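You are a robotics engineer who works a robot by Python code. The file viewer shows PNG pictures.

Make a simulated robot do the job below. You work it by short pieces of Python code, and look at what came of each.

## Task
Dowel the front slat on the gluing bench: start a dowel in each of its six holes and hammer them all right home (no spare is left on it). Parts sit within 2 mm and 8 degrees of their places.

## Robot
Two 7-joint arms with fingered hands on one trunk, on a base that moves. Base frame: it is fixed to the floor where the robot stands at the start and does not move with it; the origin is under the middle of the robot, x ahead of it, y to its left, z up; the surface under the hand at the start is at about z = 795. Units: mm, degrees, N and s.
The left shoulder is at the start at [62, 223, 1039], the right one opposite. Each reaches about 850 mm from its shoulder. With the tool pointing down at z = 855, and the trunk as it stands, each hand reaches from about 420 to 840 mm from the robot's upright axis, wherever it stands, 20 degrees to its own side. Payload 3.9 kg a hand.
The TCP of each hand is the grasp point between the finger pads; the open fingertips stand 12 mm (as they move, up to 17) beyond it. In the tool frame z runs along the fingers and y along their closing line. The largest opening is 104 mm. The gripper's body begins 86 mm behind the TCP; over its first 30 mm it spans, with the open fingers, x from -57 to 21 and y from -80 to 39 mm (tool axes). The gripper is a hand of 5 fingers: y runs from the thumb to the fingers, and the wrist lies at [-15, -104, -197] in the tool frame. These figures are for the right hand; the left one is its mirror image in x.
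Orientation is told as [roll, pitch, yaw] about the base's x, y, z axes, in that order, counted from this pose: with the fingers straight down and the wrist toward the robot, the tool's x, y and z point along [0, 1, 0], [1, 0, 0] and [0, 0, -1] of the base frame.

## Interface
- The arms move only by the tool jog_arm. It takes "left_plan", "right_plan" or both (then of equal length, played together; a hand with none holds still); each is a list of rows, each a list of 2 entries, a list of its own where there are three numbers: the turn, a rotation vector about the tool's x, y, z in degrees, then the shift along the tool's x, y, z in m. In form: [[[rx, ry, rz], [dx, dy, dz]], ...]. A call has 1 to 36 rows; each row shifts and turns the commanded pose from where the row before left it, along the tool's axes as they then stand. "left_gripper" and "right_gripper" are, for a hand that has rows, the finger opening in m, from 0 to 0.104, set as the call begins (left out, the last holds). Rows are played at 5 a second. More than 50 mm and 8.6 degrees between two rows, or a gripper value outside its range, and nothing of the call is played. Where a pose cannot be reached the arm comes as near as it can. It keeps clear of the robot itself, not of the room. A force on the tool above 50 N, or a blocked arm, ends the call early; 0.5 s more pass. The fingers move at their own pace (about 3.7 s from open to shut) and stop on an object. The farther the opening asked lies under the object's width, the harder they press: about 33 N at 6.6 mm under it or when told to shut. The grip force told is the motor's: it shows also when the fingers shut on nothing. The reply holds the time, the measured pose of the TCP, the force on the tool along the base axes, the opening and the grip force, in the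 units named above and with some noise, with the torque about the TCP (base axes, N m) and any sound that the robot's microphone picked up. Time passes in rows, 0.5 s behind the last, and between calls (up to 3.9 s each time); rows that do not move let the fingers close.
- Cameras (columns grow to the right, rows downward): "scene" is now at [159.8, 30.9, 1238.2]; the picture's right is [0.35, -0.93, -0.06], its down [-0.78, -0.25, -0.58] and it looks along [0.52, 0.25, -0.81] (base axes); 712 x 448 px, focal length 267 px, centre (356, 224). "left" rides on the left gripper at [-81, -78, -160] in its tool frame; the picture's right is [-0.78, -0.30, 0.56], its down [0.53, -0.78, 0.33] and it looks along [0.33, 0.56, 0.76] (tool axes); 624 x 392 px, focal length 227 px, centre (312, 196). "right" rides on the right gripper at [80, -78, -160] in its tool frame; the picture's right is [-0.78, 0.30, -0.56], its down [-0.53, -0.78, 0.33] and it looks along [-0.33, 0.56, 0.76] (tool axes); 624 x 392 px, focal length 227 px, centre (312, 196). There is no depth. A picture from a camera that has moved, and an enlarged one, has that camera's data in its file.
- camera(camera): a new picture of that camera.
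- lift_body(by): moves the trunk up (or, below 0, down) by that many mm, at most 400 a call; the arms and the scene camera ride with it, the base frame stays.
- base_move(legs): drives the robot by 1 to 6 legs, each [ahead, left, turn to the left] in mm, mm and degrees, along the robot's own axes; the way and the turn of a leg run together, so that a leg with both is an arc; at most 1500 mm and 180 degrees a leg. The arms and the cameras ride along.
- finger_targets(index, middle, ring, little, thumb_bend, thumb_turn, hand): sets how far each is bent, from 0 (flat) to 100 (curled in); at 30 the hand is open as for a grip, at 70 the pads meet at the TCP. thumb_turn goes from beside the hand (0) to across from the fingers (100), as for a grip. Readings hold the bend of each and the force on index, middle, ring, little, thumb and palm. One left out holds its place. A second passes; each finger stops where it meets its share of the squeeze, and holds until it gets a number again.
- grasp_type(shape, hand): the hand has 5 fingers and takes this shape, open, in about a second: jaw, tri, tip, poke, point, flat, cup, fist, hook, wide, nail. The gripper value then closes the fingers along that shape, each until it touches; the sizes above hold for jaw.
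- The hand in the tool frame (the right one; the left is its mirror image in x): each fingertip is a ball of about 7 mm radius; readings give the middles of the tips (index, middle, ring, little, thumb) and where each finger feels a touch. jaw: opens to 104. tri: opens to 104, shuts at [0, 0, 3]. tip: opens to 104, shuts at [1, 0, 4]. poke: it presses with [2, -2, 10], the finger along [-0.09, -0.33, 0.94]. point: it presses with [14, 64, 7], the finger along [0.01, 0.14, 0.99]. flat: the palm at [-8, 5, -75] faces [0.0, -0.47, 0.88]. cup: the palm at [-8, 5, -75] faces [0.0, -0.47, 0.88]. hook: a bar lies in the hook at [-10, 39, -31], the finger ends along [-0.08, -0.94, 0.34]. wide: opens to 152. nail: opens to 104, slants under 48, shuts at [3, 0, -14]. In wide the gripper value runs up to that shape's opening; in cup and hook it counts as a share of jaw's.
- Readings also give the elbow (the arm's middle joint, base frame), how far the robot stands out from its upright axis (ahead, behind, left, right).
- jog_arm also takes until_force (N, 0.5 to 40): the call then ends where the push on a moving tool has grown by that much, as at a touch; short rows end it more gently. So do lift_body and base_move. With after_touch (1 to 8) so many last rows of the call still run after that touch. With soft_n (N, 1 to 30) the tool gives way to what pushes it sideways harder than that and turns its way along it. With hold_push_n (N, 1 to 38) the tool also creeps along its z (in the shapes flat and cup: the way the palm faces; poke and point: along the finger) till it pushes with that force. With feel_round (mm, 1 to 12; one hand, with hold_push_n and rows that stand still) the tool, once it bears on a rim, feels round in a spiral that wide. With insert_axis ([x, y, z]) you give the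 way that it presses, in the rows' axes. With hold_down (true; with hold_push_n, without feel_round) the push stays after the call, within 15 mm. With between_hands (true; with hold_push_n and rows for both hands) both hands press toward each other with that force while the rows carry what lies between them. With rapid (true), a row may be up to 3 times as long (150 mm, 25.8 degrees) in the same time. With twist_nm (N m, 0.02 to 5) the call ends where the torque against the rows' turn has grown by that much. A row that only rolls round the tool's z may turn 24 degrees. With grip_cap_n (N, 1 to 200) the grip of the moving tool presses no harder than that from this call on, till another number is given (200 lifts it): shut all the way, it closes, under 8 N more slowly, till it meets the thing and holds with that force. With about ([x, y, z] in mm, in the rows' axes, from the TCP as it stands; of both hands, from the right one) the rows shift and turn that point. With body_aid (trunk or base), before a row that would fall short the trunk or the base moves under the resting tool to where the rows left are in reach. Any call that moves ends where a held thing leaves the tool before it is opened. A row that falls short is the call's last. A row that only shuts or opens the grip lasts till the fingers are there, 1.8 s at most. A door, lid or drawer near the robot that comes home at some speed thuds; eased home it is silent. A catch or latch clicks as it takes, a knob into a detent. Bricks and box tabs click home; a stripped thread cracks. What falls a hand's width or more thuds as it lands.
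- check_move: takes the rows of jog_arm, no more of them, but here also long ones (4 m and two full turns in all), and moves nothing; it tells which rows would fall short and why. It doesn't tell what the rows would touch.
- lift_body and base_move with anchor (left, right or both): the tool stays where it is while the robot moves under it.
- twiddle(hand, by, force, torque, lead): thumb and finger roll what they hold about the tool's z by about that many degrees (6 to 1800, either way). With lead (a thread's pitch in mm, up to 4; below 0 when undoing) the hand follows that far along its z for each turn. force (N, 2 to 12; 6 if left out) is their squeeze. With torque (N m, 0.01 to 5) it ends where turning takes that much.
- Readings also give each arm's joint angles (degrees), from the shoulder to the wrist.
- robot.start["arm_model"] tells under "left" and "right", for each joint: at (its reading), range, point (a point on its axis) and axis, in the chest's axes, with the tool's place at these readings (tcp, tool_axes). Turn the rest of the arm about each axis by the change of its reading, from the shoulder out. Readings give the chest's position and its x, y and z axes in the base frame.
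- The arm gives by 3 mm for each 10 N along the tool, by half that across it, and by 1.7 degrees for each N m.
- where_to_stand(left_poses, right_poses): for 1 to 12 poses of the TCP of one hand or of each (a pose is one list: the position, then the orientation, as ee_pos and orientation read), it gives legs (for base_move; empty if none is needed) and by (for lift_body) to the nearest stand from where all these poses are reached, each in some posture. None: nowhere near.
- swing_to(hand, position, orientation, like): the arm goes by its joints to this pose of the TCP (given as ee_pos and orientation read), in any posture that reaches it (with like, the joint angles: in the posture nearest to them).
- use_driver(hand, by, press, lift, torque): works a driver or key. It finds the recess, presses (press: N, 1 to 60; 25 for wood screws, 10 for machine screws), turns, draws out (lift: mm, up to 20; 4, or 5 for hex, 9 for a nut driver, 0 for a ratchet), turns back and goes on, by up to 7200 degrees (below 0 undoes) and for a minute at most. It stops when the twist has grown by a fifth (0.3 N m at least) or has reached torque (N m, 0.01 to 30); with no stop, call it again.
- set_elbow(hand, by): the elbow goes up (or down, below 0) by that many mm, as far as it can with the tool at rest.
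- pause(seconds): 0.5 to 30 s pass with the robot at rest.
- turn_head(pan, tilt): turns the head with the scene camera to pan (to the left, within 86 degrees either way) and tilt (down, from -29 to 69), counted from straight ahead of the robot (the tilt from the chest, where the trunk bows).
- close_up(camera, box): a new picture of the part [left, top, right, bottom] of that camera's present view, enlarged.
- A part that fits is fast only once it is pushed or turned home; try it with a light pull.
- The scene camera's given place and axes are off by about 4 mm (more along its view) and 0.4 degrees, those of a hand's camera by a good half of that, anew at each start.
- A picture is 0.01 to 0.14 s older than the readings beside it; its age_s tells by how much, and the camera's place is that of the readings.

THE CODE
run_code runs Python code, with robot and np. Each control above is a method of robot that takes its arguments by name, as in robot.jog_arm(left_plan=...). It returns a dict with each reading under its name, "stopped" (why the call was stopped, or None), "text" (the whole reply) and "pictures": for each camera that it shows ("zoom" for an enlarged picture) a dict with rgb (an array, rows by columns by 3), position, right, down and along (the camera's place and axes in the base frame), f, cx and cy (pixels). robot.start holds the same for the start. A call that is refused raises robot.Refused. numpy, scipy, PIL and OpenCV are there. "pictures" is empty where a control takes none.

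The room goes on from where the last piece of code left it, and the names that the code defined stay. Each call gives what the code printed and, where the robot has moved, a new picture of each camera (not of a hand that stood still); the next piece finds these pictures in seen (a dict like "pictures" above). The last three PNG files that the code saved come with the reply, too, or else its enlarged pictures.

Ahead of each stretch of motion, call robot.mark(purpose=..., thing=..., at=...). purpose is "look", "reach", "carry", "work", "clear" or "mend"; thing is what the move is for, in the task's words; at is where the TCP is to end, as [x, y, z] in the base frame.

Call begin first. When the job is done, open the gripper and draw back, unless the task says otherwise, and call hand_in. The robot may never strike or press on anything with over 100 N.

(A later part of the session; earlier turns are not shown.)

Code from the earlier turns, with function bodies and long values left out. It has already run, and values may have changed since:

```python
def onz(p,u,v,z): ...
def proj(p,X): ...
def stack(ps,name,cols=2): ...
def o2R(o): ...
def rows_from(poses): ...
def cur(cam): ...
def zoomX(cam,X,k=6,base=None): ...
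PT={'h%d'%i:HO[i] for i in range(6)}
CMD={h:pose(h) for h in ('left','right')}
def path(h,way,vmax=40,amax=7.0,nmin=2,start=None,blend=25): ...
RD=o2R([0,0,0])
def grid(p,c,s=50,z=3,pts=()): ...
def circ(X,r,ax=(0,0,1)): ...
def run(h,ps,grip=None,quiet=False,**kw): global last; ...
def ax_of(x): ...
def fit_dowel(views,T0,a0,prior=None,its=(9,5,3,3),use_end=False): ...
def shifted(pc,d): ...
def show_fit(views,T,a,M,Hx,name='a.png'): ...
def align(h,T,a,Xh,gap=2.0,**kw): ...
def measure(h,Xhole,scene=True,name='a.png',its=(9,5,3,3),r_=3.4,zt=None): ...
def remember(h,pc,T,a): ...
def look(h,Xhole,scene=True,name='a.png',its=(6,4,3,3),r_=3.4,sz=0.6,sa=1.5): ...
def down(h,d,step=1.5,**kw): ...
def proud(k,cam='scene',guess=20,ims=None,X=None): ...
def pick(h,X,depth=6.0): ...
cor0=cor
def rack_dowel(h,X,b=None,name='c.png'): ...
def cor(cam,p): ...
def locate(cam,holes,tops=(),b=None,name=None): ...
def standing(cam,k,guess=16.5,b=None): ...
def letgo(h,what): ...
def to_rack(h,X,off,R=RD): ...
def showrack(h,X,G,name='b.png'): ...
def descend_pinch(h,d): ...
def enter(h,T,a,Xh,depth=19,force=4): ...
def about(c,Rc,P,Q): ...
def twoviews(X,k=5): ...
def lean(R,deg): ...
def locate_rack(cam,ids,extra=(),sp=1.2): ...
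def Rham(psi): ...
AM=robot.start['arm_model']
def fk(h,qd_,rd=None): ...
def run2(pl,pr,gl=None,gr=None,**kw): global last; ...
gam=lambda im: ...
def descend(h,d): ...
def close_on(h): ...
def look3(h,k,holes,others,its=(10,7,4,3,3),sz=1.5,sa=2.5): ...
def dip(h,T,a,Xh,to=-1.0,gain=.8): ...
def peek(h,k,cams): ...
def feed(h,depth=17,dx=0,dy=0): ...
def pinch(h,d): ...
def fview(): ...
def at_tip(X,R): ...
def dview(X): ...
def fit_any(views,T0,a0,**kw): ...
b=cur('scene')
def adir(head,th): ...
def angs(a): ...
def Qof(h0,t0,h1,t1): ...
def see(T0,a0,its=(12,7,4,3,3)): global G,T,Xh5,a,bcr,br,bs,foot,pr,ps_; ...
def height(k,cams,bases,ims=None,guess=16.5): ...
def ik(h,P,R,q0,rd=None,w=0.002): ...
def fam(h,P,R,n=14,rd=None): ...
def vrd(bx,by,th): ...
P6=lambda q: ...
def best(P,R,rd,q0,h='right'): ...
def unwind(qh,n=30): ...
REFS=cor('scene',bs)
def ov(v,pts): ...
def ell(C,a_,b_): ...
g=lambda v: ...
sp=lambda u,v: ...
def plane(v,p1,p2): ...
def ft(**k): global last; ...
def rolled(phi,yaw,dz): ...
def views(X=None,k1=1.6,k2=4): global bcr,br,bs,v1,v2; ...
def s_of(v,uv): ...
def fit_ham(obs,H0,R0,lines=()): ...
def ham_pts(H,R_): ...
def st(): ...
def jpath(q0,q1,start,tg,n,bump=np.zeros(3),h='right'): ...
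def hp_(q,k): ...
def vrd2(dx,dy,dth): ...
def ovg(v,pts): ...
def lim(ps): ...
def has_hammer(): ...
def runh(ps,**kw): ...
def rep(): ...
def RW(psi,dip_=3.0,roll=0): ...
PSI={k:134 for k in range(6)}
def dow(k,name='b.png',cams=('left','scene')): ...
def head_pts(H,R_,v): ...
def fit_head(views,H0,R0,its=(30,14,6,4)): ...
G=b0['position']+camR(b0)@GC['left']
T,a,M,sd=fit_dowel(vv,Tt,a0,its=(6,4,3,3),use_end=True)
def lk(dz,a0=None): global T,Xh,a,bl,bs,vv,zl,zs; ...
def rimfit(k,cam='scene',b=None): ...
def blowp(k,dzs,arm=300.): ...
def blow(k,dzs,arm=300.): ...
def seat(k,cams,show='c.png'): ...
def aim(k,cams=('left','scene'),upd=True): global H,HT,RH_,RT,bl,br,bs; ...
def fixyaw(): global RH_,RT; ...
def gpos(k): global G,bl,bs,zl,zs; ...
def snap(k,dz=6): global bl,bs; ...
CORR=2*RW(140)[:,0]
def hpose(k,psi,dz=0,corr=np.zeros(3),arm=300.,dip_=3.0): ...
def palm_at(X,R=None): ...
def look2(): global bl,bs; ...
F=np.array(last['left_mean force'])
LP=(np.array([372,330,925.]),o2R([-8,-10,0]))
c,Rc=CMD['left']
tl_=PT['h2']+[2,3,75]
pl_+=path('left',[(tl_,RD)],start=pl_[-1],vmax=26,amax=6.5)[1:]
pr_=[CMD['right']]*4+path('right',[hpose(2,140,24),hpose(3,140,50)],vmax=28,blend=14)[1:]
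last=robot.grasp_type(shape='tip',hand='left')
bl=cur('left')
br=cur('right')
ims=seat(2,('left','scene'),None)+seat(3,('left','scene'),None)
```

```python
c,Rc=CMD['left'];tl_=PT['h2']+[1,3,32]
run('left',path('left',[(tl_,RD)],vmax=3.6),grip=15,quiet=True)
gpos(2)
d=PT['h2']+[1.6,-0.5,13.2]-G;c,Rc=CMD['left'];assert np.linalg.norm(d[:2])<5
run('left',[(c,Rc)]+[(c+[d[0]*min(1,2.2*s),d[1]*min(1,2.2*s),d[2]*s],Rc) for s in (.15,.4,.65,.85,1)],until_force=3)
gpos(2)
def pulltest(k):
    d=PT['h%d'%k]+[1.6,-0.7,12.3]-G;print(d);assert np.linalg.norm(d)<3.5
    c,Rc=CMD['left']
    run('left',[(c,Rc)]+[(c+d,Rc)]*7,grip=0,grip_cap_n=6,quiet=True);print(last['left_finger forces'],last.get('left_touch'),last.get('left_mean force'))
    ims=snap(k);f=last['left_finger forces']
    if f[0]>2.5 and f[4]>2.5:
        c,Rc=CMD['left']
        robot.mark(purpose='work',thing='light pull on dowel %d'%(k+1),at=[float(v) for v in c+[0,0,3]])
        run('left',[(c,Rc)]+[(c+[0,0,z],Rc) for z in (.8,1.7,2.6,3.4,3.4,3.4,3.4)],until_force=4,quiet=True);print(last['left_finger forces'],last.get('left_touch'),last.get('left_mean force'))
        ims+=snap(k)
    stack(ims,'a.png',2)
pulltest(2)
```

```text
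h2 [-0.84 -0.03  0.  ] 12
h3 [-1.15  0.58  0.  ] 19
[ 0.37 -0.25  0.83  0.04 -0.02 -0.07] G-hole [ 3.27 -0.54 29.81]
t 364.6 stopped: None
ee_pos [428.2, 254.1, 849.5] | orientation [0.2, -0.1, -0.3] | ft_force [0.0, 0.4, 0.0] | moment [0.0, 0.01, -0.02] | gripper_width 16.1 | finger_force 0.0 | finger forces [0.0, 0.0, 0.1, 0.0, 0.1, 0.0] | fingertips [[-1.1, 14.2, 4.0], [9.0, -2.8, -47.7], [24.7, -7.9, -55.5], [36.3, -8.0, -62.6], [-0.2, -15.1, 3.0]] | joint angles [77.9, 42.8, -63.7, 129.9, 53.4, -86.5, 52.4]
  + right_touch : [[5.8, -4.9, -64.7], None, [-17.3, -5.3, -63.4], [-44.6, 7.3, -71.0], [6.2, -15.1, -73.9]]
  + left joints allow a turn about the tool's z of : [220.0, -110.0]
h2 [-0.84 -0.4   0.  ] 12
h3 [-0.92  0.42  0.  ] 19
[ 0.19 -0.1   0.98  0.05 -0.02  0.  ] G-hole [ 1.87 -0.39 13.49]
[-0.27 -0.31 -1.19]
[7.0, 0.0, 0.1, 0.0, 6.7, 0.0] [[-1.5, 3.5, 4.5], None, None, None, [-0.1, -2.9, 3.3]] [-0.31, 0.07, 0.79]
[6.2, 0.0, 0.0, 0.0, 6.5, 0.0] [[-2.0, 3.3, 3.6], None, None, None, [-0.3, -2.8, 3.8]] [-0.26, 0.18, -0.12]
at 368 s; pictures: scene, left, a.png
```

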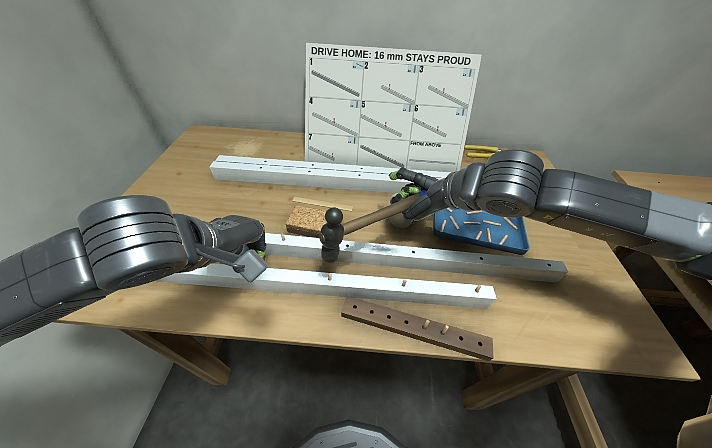

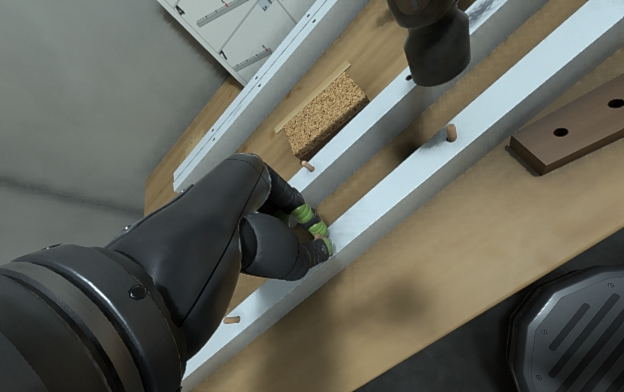

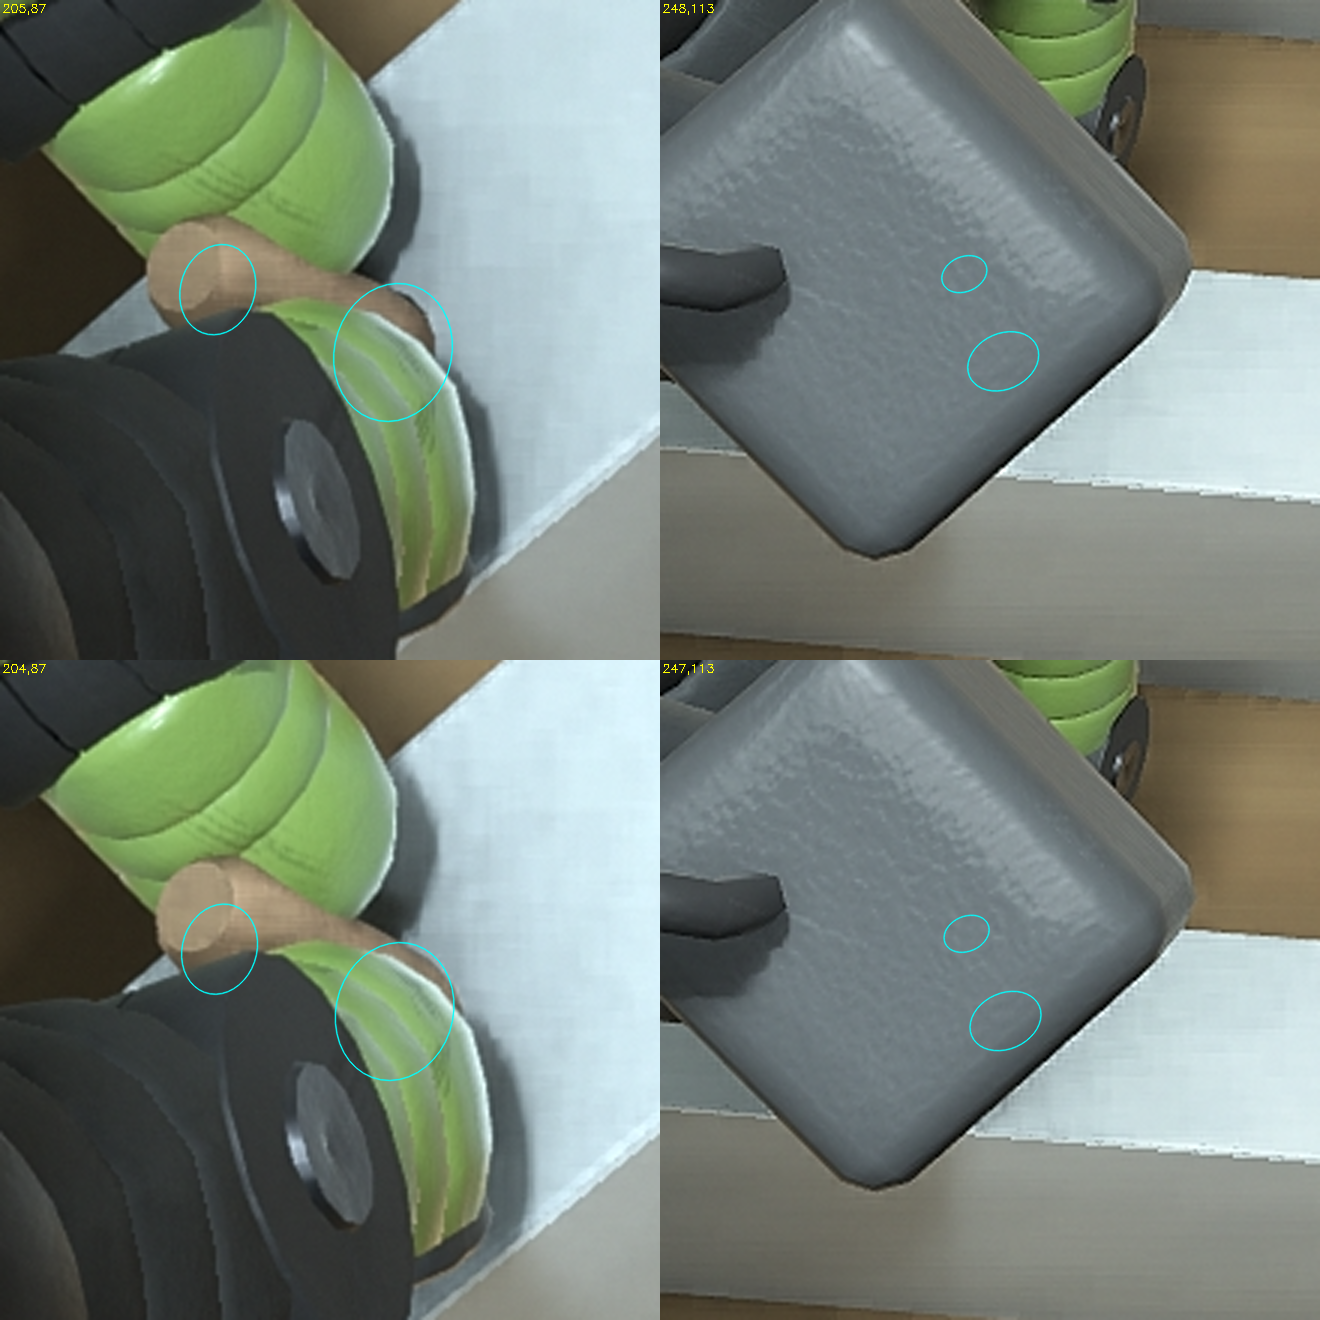

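```python
letgo('left','third dowel')
c,Rc=CMD['left']
run('left',[(c,Rc),(c+[0,0,7],Rc)]+path('left',[(c+[-4,2,38],Rc),(np.array([392,290,905.]),o2R([-20,0,-5]))],start=(c+[0,0,20],Rc),vmax=24,blend=14),quiet=True)
aim(3);fixyaw();aim(3)
Xc=np.array([680,25,845.]);vc=[cor0(cam,zoomX(cam,Xc,k_,base=b)) for cam,k_,b in (('right',2.5,br),('left',5,bl))]
vc.append(REFS)
stack([ovg(vc[0],[circ(Xc,30)]),ovg(vc[1],[circ(Xc,30)]),grid(REFS,proj(REFS,Xc),35,8,[proj(REFS,circ(Xc,30))])],'b.png',2)
```

```text
[0.0, 0.0, 0.0, 0.0, 0.1, 0.1] [0.3, 0.9, 0.1] []
head moved [ 2.23  2.82 -0.29  1.58] n [np.int64(32), np.int64(40)] face [454.02 124.34 898.98] normal [-0.1   0.05 -1.  ]
axis turned [-0.15  0.04 -1.23]
head moved [-0.04  0.08  0.07  0.07] n [np.int64(32), np.int64(40)] face [453.95 124.36 899.05] normal [-0.1   0.05 -1.  ]
at 372 s; pictures: scene, left, a.png, b.png
```

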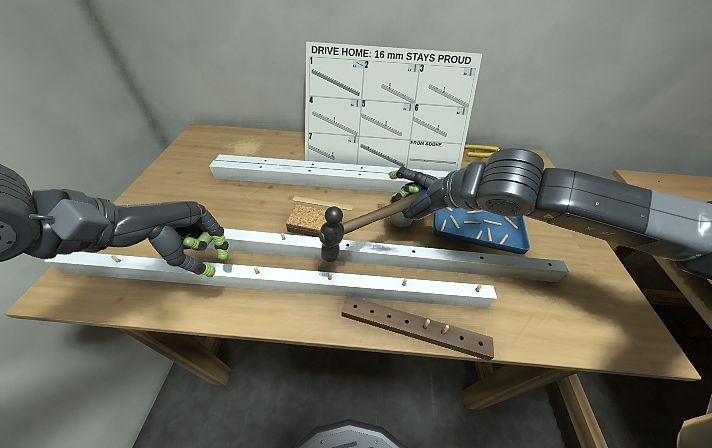

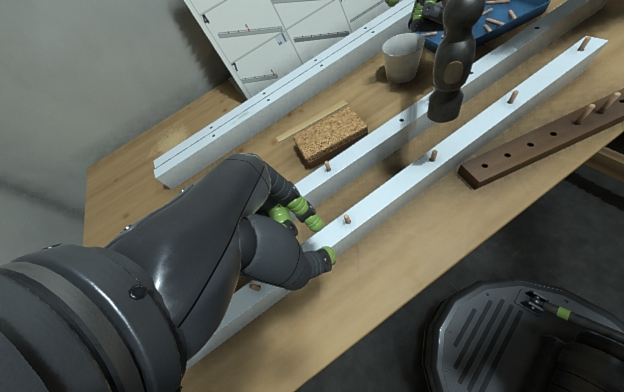

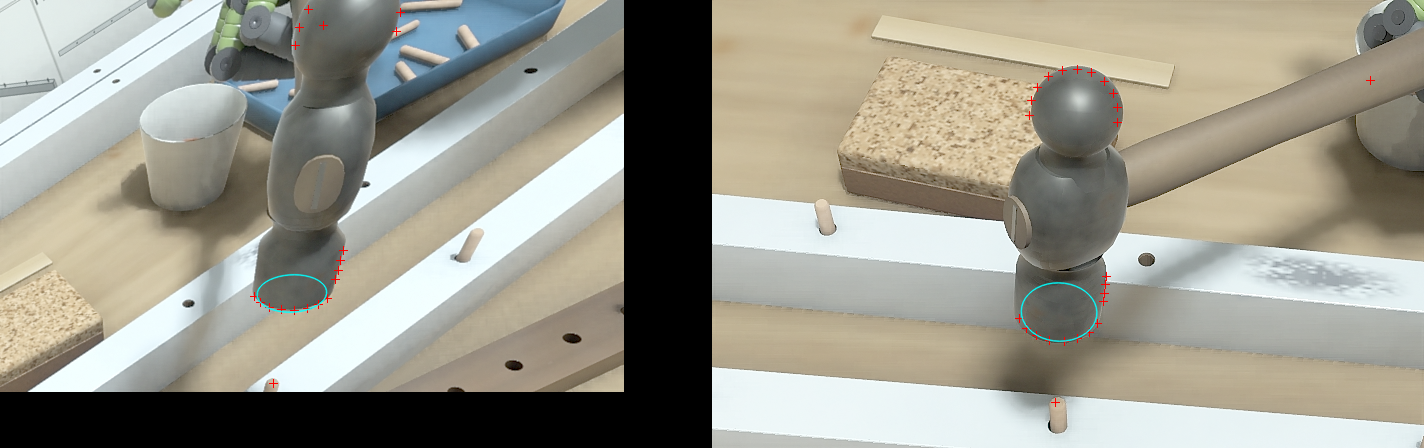

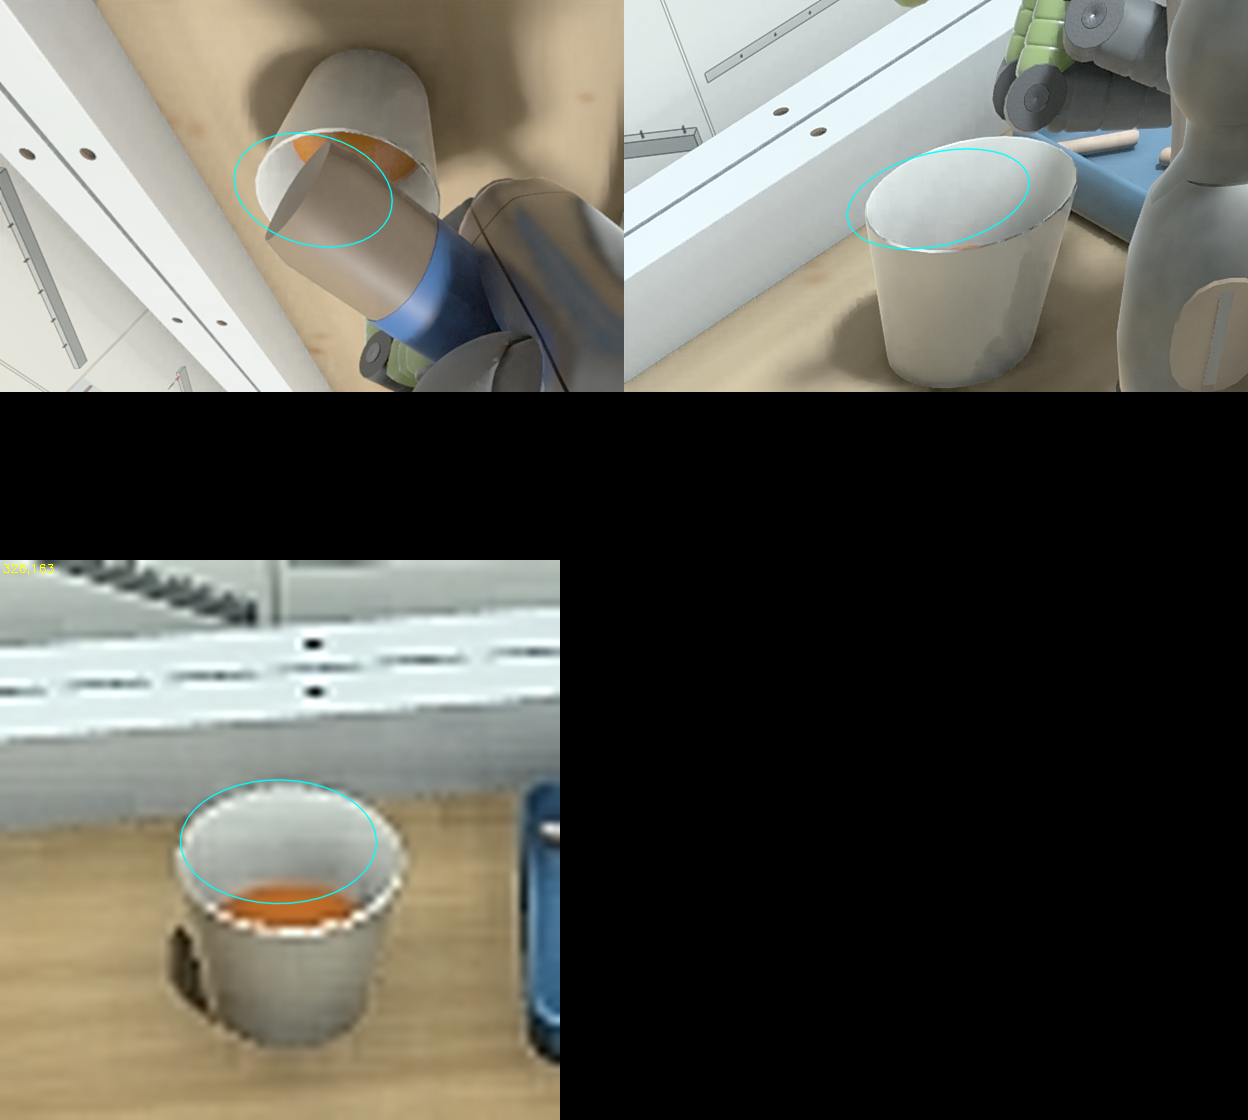

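```python
import inspect
print(PSI, CORR)
print({k:np.round(v,1) for k,v in PT.items() if k[0]=='h'})
print(last['text'])
bs=robot.camera(camera='scene')['pictures']['scene']
br=robot.camera(camera='right')['pictures']['right']
bl=robot.camera(camera='left')['pictures']['left']
from PIL import Image
Image.fromarray(bs['rgb']).resize((1424,896),Image.LANCZOS).save('a.png')
Image.fromarray(br['rgb']).resize((1248,784),Image.LANCZOS).save('b.png')
Image.fromarray(bl['rgb']).resize((1248,784),Image.LANCZOS).save('c.png')
```

```text
{0: 143, 1: 140, 2: 140, 3: 140, 4: 140, 5: 140} [-1.53  1.28 -0.1 ]
{'h0': array([384. , 500.6, 834. ]), 'h1': array([405.4, 378.4, 834. ]), 'h2': array([427.3, 253.2, 834. ]), 'h3': array([449.5, 125.8, 834. ]), 'h4': array([472. ,  -3.3, 834. ]), 'h5': array([ 494.5, -130.6,  834. ])}
time_s: 371.5
left_ee_pos: [395.7, 289.1, 903.4]
left_orientation: [-19.9, -0.3, -5.2]
left_ft_force: [-0.4, 0.0, -0.6]
left_moment: [0.02, -0.01, 0.03]
left_gripper_width: 14.0
left_finger_force: 0.0
left_shape: tip
left_bend: [63.0, 93.0, 95.0, 96.0, 65.0, 100.0]
left_finger forces: [0.0, 0.0, 0.0, 0.0, 0.1, 0.0]
left_fingertips: [[-0.9, 14.6, 3.9], [7.1, -3.4, -47.5], [25.0, -6.9, -54.8], [37.1, -7.7, -61.3], [0.5, -16.1, 2.8]]
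left_joint angles: [73.5, 59.3, -48.5, 126.0, 84.4, -70.9, 37.4]
left_elbow: [55.6, 526.9, 970.5]
right_ee_pos: [663.1, 45.0, 914.3]
right_orientation: [-67.2, 80.9, 162.2]
right_ft_force: [-0.7, -0.2, -5.8]
right_moment: [-0.27, -0.75, 0.0]
right_gripper_width: 46.3
right_finger_force: 24.7
right_shape: fingers
right_bend: [100.0, 100.0, 99.0, 100.0, 37.0, 100.0]
right_finger forces: [0.6, 0.0, 13.8, 9.5, 10.0, 16.0]
right_fingertips: [[6.4, -5.9, -58.0], [-9.1, -7.2, -56.2], [-21.1, -4.3, -59.5], [-29.5, -20.6, -67.8], [-21.8, -11.7, -3.2]]
right_touch: [[5.6, -5.1, -63.9], -, [-16.9, -6.1, -64.7], [-44.9, 7.8, -70.8], [6.8, -15.9, -74.3]]
right_joint angles: [94.6, 67.0, -84.7, 123.2, -118.5, 47.2, 46.5]
right_elbow: [474.5, -397.1, 1026.9]
left joints allow a turn about the tool's z of: [200.0, -170.0]
trunk travel left (down, up): [-167.0, 225.0]
robot x, y, heading: [66.2, -19.6, 25.7]
stands out: [571.0, 427.0, 573.0, 585.0]
chest position: [86.9, -9.9, 1047.6]
chest axes: [[0.8871, 0.4242, -0.1819], [-0.4313, 0.9022, 0.0003], [0.1642, 0.0782, 0.9833]]
head pan, tilt: [-12.0, 37.9]
at 372 s; pictures: a.png, b.png, c.png
```

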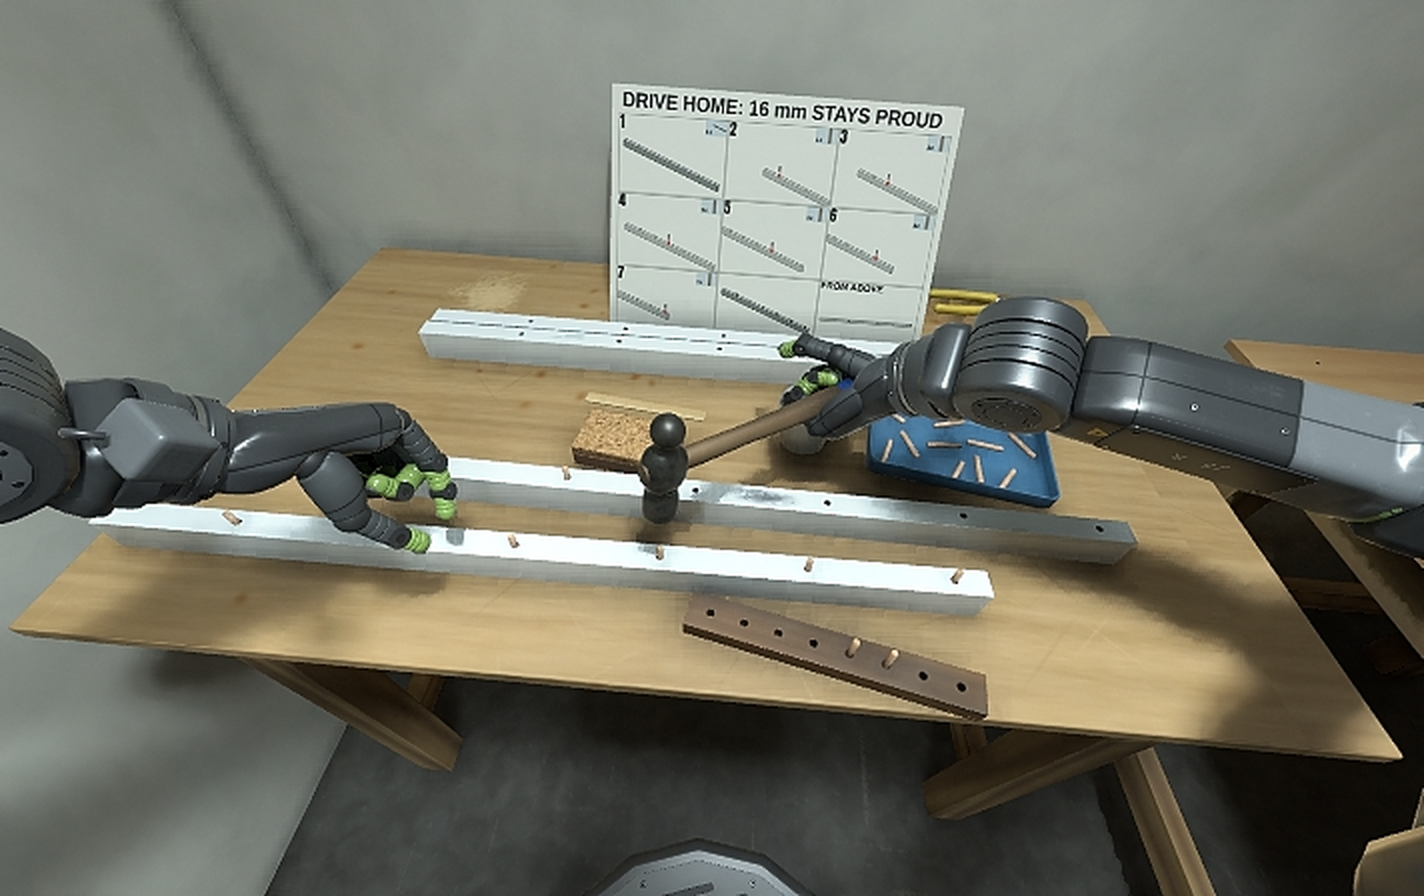

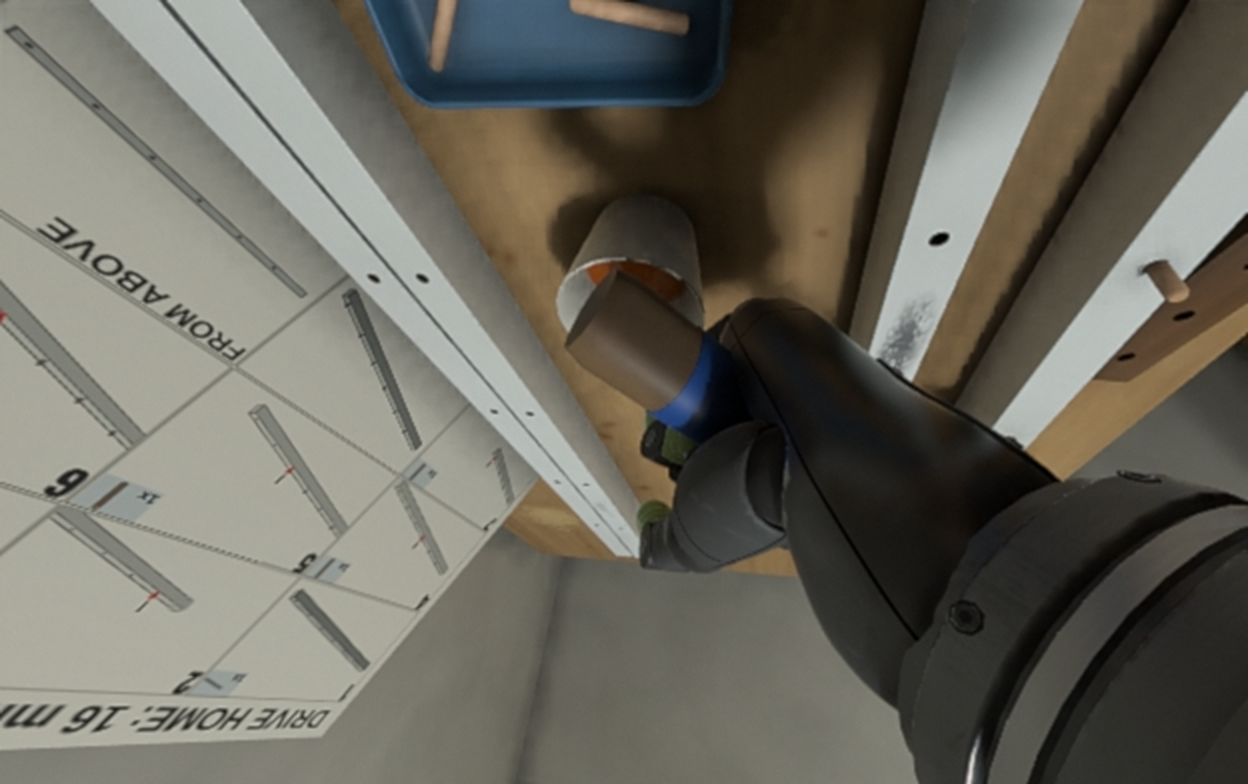

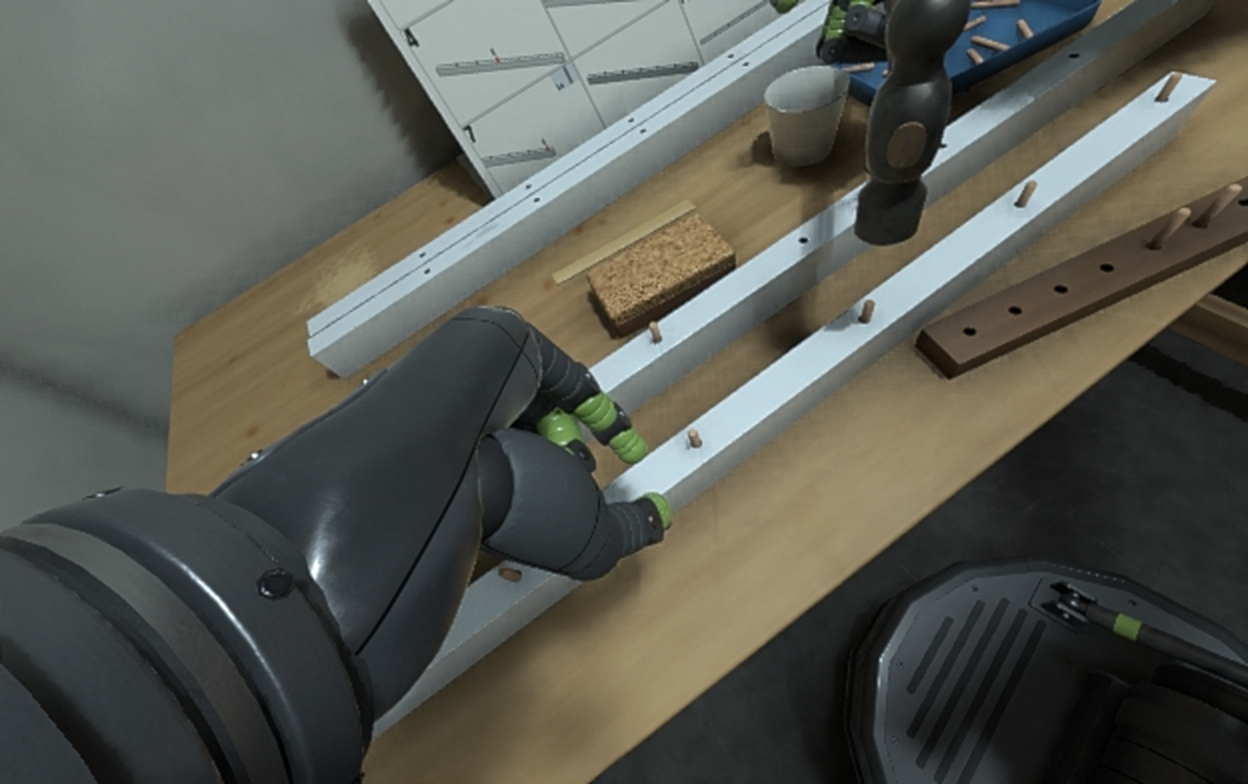

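```python
bs=cur('scene');br=cur('right');bl=cur('left')
z1=zoomX('scene',np.array([690,-130,800.]),4,base=bs)
z2=zoomX('scene',np.array([420,-50,820.]),4,base=bs)
stack([z1,z2],'a.png',2)
z3=robot.close_up(camera='right',box=[190,0,370,113])['pictures']['zoom']
z4=robot.close_up(camera='right',box=[0,180,240,330])['pictures']['zoom']
stack([z3,z4],'b.png',2)
q0=np.array(last['right_joint angles'])
for k,psis in ((3,(120,125,140,155,158,162)),(4,(120,130,140,150)),(5,(110,120,130,140,150))):
    for psi in psis:
        P=hpose(k,psi,0,dip_=4.5);q,e=best(P[0],P[1],None,q0)
        kn=[P[0]+P[1]@np.array(v) for v in ([10,41,-50],[-45,41,-60],[-20,41,-25])]
        print(k,psi,np.round(q),round(e,1),'knuckles',np.round(kn),'butt',np.round(hp_(P,'butt')))
```

```text
3 120 [  91.   66.  -86.  141. -146.   76.   74.] 0.0 knuckles [[584. -46. 868.]
 [547.  -4. 866.]
 [590.  -8. 866.]] butt [ 581. -104.  921.]
3 125 [  91.   66.  -85.  137. -144.   69.   69.] 0.0 knuckles [[598. -34. 868.]
 [558.   5. 866.]
 [601.   5. 866.]] butt [601. -92. 921.]
3 140 [  93.   64.  -86.  126. -134.   52.   49.] 0.0 knuckles [[634.  10. 868.]
 [585.  37. 866.]
 [627.  48. 866.]] butt [652. -45. 921.]
3 155 [  95.   57.  -88.  113. -115.   40.   24.] 0.0 knuckles [[658.  62. 868.]
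 [604.  75. 866.]
 [641.  97. 866.]] butt [689.  13. 921.]
3 158 [  95.   56.  -88.  111. -111.   39.   18.] 0.0 knuckles [[661.  73. 868.]
 [606.  83. 866.]
 [642. 107. 866.]] butt [695.  26. 921.]
3 162 [  94.   54.  -86.  107. -105.   39.   10.] 0.0 knuckles [[664.  88. 868.]
 [609.  94. 866.]
 [643. 120. 866.]] butt [701.  43. 921.]
4 120 [  92.   96.  -89.  141. -137.   50.   55.] 0.0 knuckles [[ 606. -176.  868.]
 [ 569. -133.  866.]
 [ 612. -137.  866.]] butt [ 604. -233.  921.]
4 130 [  92.   92.  -87.  133. -127.   42.   40.] 0.0 knuckles [[ 634. -150.  868.]
 [ 590. -115.  866.]
 [ 633. -111.  866.]] butt [ 642. -207.  921.]
4 140 [  93.   87.  -87.  125. -114.   37.   22.] 0.0 knuckles [[ 657. -119.  868.]
 [ 608.  -92.  866.]
 [ 649.  -81.  866.]] butt [ 674. -174.  921.]
4 150 [ 92.  81. -86. 118. -98.  36.   3.] 0.0 knuckles [[674. -85. 868.]
 [621. -67. 866.]
 [660. -49. 866.]] butt [ 701. -136.  921.]
5 110 [  92.  120.  -91.  135. -123.   35.   36.] 0.0 knuckles [[ 597. -324.  868.]
 [ 568. -276.  866.]
 [ 609. -287.  866.]] butt [ 584. -380.  921.]
5 120 [  91.  115.  -89.  128. -108.   31.   17.] 0.0 knuckles [[ 629. -303.  868.]
 [ 592. -261.  866.]
 [ 635. -264.  866.]] butt [ 626. -360.  921.]
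5 130 [ 96. 108. -92. 121. -92.  33.  -4.] 0.0 knuckles [[ 657. -277.  868.]
 [ 613. -242.  866.]
 [ 656. -238.  866.]] butt [ 664. -334.  921.]
5 140 [101. 102. -95. 114. -78.  35. -22.] 0.0 knuckles [[ 679. -247.  868.]
 [ 630. -220.  866.]
 [ 672. -208.  866.]] butt [ 697. -302.  921.]
5 150 [ 99.  95. -93. 108. -66.  38. -37.] 0.0 knuckles [[ 697. -213.  868.]
 [ 644. -195.  866.]
 [ 683. -176.  866.]] butt [ 723. -264.  921.]
at 372 s; pictures: a.png, b.png
```

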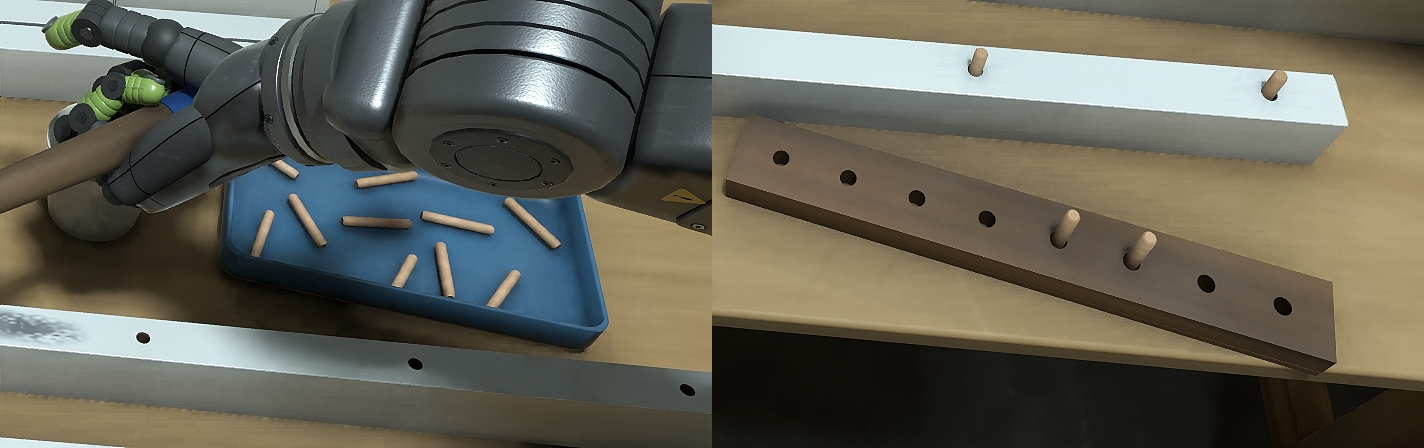

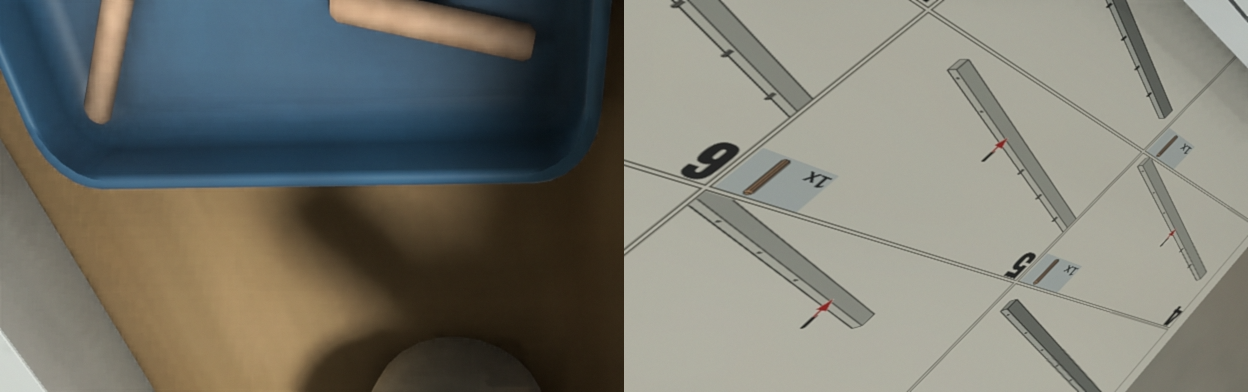

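```python
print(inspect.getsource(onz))
a=onz(z1,(342,221),801);b=onz(z1,(411,224),801);print(a,b,np.linalg.norm(a-b), 'dia', 11.0*((a-z1['position'])@z1['along'])/z1['f'])
a=onz(z1,(422,215),801);b=onz(z1,(494,231),801);print(np.linalg.norm(a-b))
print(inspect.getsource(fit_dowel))
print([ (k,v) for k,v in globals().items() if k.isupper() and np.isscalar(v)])
```

```text
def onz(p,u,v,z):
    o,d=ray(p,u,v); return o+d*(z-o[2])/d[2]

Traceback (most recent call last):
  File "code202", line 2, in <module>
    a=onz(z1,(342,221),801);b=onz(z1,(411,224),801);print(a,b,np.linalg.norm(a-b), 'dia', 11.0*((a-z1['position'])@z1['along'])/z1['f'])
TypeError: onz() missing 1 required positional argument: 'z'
at 372 s; pictures: none, as the robot has not moved
```

```python
a=onz(z1,342,221,801);b=onz(z1,411,224,801);print(a,b,np.linalg.norm(a-b), 'dia', 11.0*((a-z1['position'])@z1['along'])/z1['f'])
a=onz(z1,422,215,801);b=onz(z1,494,231,801);print(np.linalg.norm(a-b))
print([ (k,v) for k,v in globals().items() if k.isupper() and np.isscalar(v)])
```

```text
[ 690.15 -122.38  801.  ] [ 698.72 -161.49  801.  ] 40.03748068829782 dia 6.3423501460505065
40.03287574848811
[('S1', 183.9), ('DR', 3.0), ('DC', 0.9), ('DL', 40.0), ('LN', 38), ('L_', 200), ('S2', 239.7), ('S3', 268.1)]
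at 372 s; pictures: none, as the robot has not moved
```

```python
za=robot.close_up(camera='scene',box=[300,50,410,119])['pictures']['zoom']
zb=robot.close_up(camera='scene',box=[380,55,490,124])['pictures']['zoom']
zc=robot.close_up(camera='scene',box=[300,105,410,174])['pictures']['zoom']
zd=robot.close_up(camera='scene',box=[370,105,480,174])['pictures']['zoom']
stack([za,zb,zc,zd],'a.png',2)
c1=cor0('left',zoomX('left',np.array([668,17,835.]),5,base=bl));c2=cor0('right',zoomX('right',np.array([668,17,835.]),2.5,base=br))
stack([ovg(c,[circ(np.array([668,17,848.]),34)]) for c in (c1,c2)],'b.png',2)
```

```text
at 372 s; pictures: a.png, b.png
```

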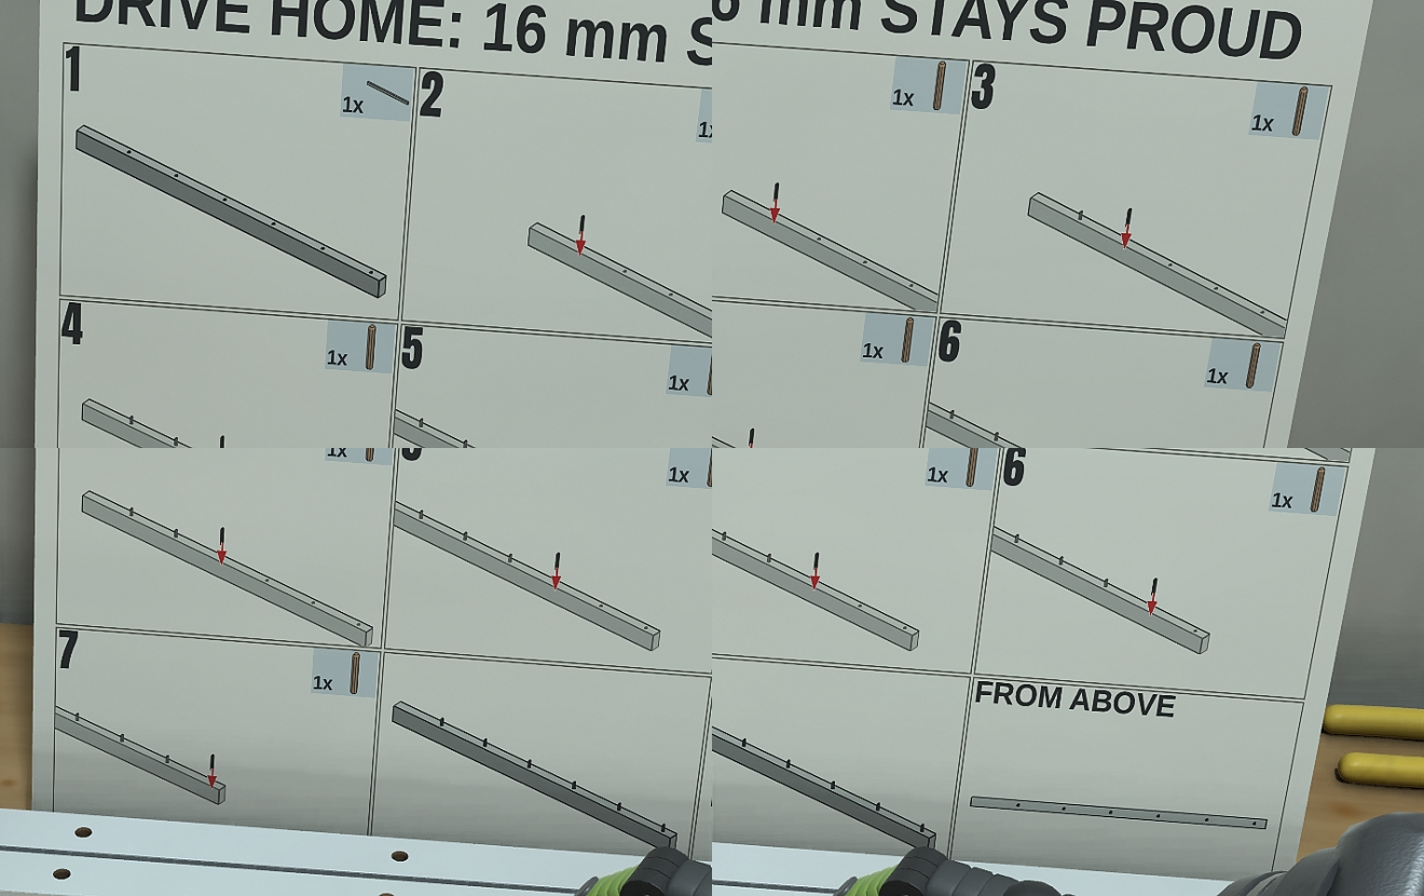

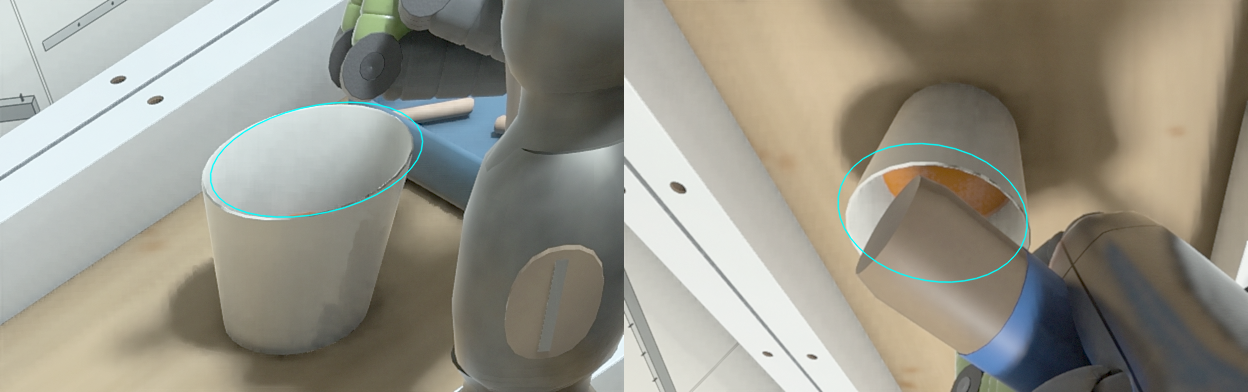

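```python
print(AM['right']['range'])
DIP=4.5
def blowp(k,dzs,arm=300.): return [CMD['right']]+[hpose(k,PSI[k],d,2*RW(PSI[k],0)[:,0],arm,DIP) for d in dzs]
PSI[3]=127;PSI[4]=135;PSI[5]=130
tg=hpose(0,143,50,2*RW(143,0)[:,0],380,DIP)
pl=path('left',[(np.array([272,545,925.]),o2R([-22,0,15]))],vmax=40)
pr=path('right',[tg],vmax=36)
n=max(len(pl),len(pr));print(len(pl),len(pr),lim(pl),lim(pr))
for i in range(n):
    a=pl[min(i,len(pl)-1)];b=pr[min(i,len(pr)-1)];print(np.round(a[0]),np.round(hp_(b,'face')),round(np.linalg.norm(a[0]-hp_(b,'face'))))
robot.mark(purpose='carry',thing='hammer to dowel 1',at=[float(v) for v in tg[0]])
run2(pl,pr)
st();aim(0)
```

```text
[[-66.0, 170.0], [-23.0, 147.0], [-147.0, 147.0], [2.0, 144.0], [-164.0, 164.0], [-115.0, 115.0], [-172.0, 172.0]]
10 14 (9, np.float64(2.5441441501724342), np.float64(35.76369416351061)) (13, np.float64(0.4743189615284899), np.float64(33.30126380987726))
[392. 290. 905.] [454. 124. 899.] 177
[384. 306. 906.] [451. 140. 899.] 179
[369. 338. 909.] [445. 172. 899.] 184
[354. 371. 911.] [439. 203. 899.] 188
[339. 403. 914.] [433. 235. 899.] 194
[324. 435. 916.] [428. 266. 899.] 199
[308. 468. 919.] [422. 298. 899.] 205
[293. 500. 921.] [416. 329. 899.] 211
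[278. 532. 924.] [410. 361. 899.] 218
[272. 545. 925.] [405. 392. 899.] 204
[272. 545. 925.] [399. 424. 899.] 177
[272. 545. 925.] [393. 455. 899.] 153
[272. 545. 925.] [387. 487. 899.] 132
[272. 545. 925.] [385. 499. 899.] 125
t 375.3 stopped: None
ee_pos [274.3, 544.7, 924.7] | orientation [-22.0, -0.4, 15.0] | ft_force [0.4, 0.1, 1.0] | moment [-0.04, -0.01, 0.0] | gripper_width 14.0 | finger_force 0.1 | finger forces [0.0, 0.0, 0.0, 0.0, 0.1, 0.0] | fingertips [[-0.9, 14.6, 3.9], [7.1, -3.4, -47.5], [25.0, -6.9, -54.8], [37.1, -7.7, -61.3], [0.5, -16.1, 2.8]] | joint angles [61.7, 98.7, -45.3, 105.3, 118.7, -57.6, 0.1]
  + right_touch : [[5.7, -3.5, -63.9], None, [-17.0, -6.1, -64.4], [-45.0, 8.3, -69.6], [4.9, -16.1, -73.7]]
  + left joints allow a turn about the tool's z of : [90.0, -80.0]
  + right joints allow a turn about the tool's z of : [140.0, -100.0]
t 375.3 stopped: None
ee_pos [601.5, 436.7, 931.8] | orientation [-68.0, 84.4, 165.6] | ft_force [0.6, -0.3, -5.1] | moment [-0.17, -0.73, -0.01] | gripper_width 46.8 | finger_force 25.8 | finger forces [1.2, 0.0, 14.2, 10.3, 9.6, 16.4] | fingertips [[6.4, -5.9, -58.0], [-9.1, -7.2, -56.2], [-21.1, -4.3, -59.5], [-29.5, -20.6, -67.8], [-21.8, -11.7, -3.2]] | joint angles [97.6, -2.8, -85.4, 68.0, -130.5, 55.0, 56.0]
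  + right_touch : [[5.7, -3.5, -63.9], None, [-17.0, -6.1, -64.4], [-45.0, 8.3, -69.6], [4.9, -16.1, -73.7]]
  + left joints allow a turn about the tool's z of : [90.0, -80.0]
  + right joints allow a turn about the tool's z of : [140.0, -100.0]
  ee_pos [601.5, 436.7, 931.8]
  mean force None
  moment [-0.17, -0.73, -0.01]
  bend [100.0, 100.0, 99.0, 100.0, 37.0, 100.0]
  finger forces [1.2, 0.0, 14.2, 10.3, 9.6, 16.4]
  fingertips [[6.4, -5.9, -58.0], [-9.1, -7.2, -56.2], [-21.1, -4.3, -59.5], [-29.5, -20.6, -67.8], [-21.8, -11.7, -3.2]]
  touch [[5.7, -3.5, -63.9], None, [-17.0, -6.1, -64.4], [-45.0, 8.3, -69.6], [4.9, -16.1, -73.7]]
head moved [4.18 1.63 2.08 0.17] n [np.int64(41), np.int64(29)] face [389.21 500.8  901.42] normal [-0.04  0.03 -1.  ]
at 375 s; pictures: scene, right, left, a.png
```

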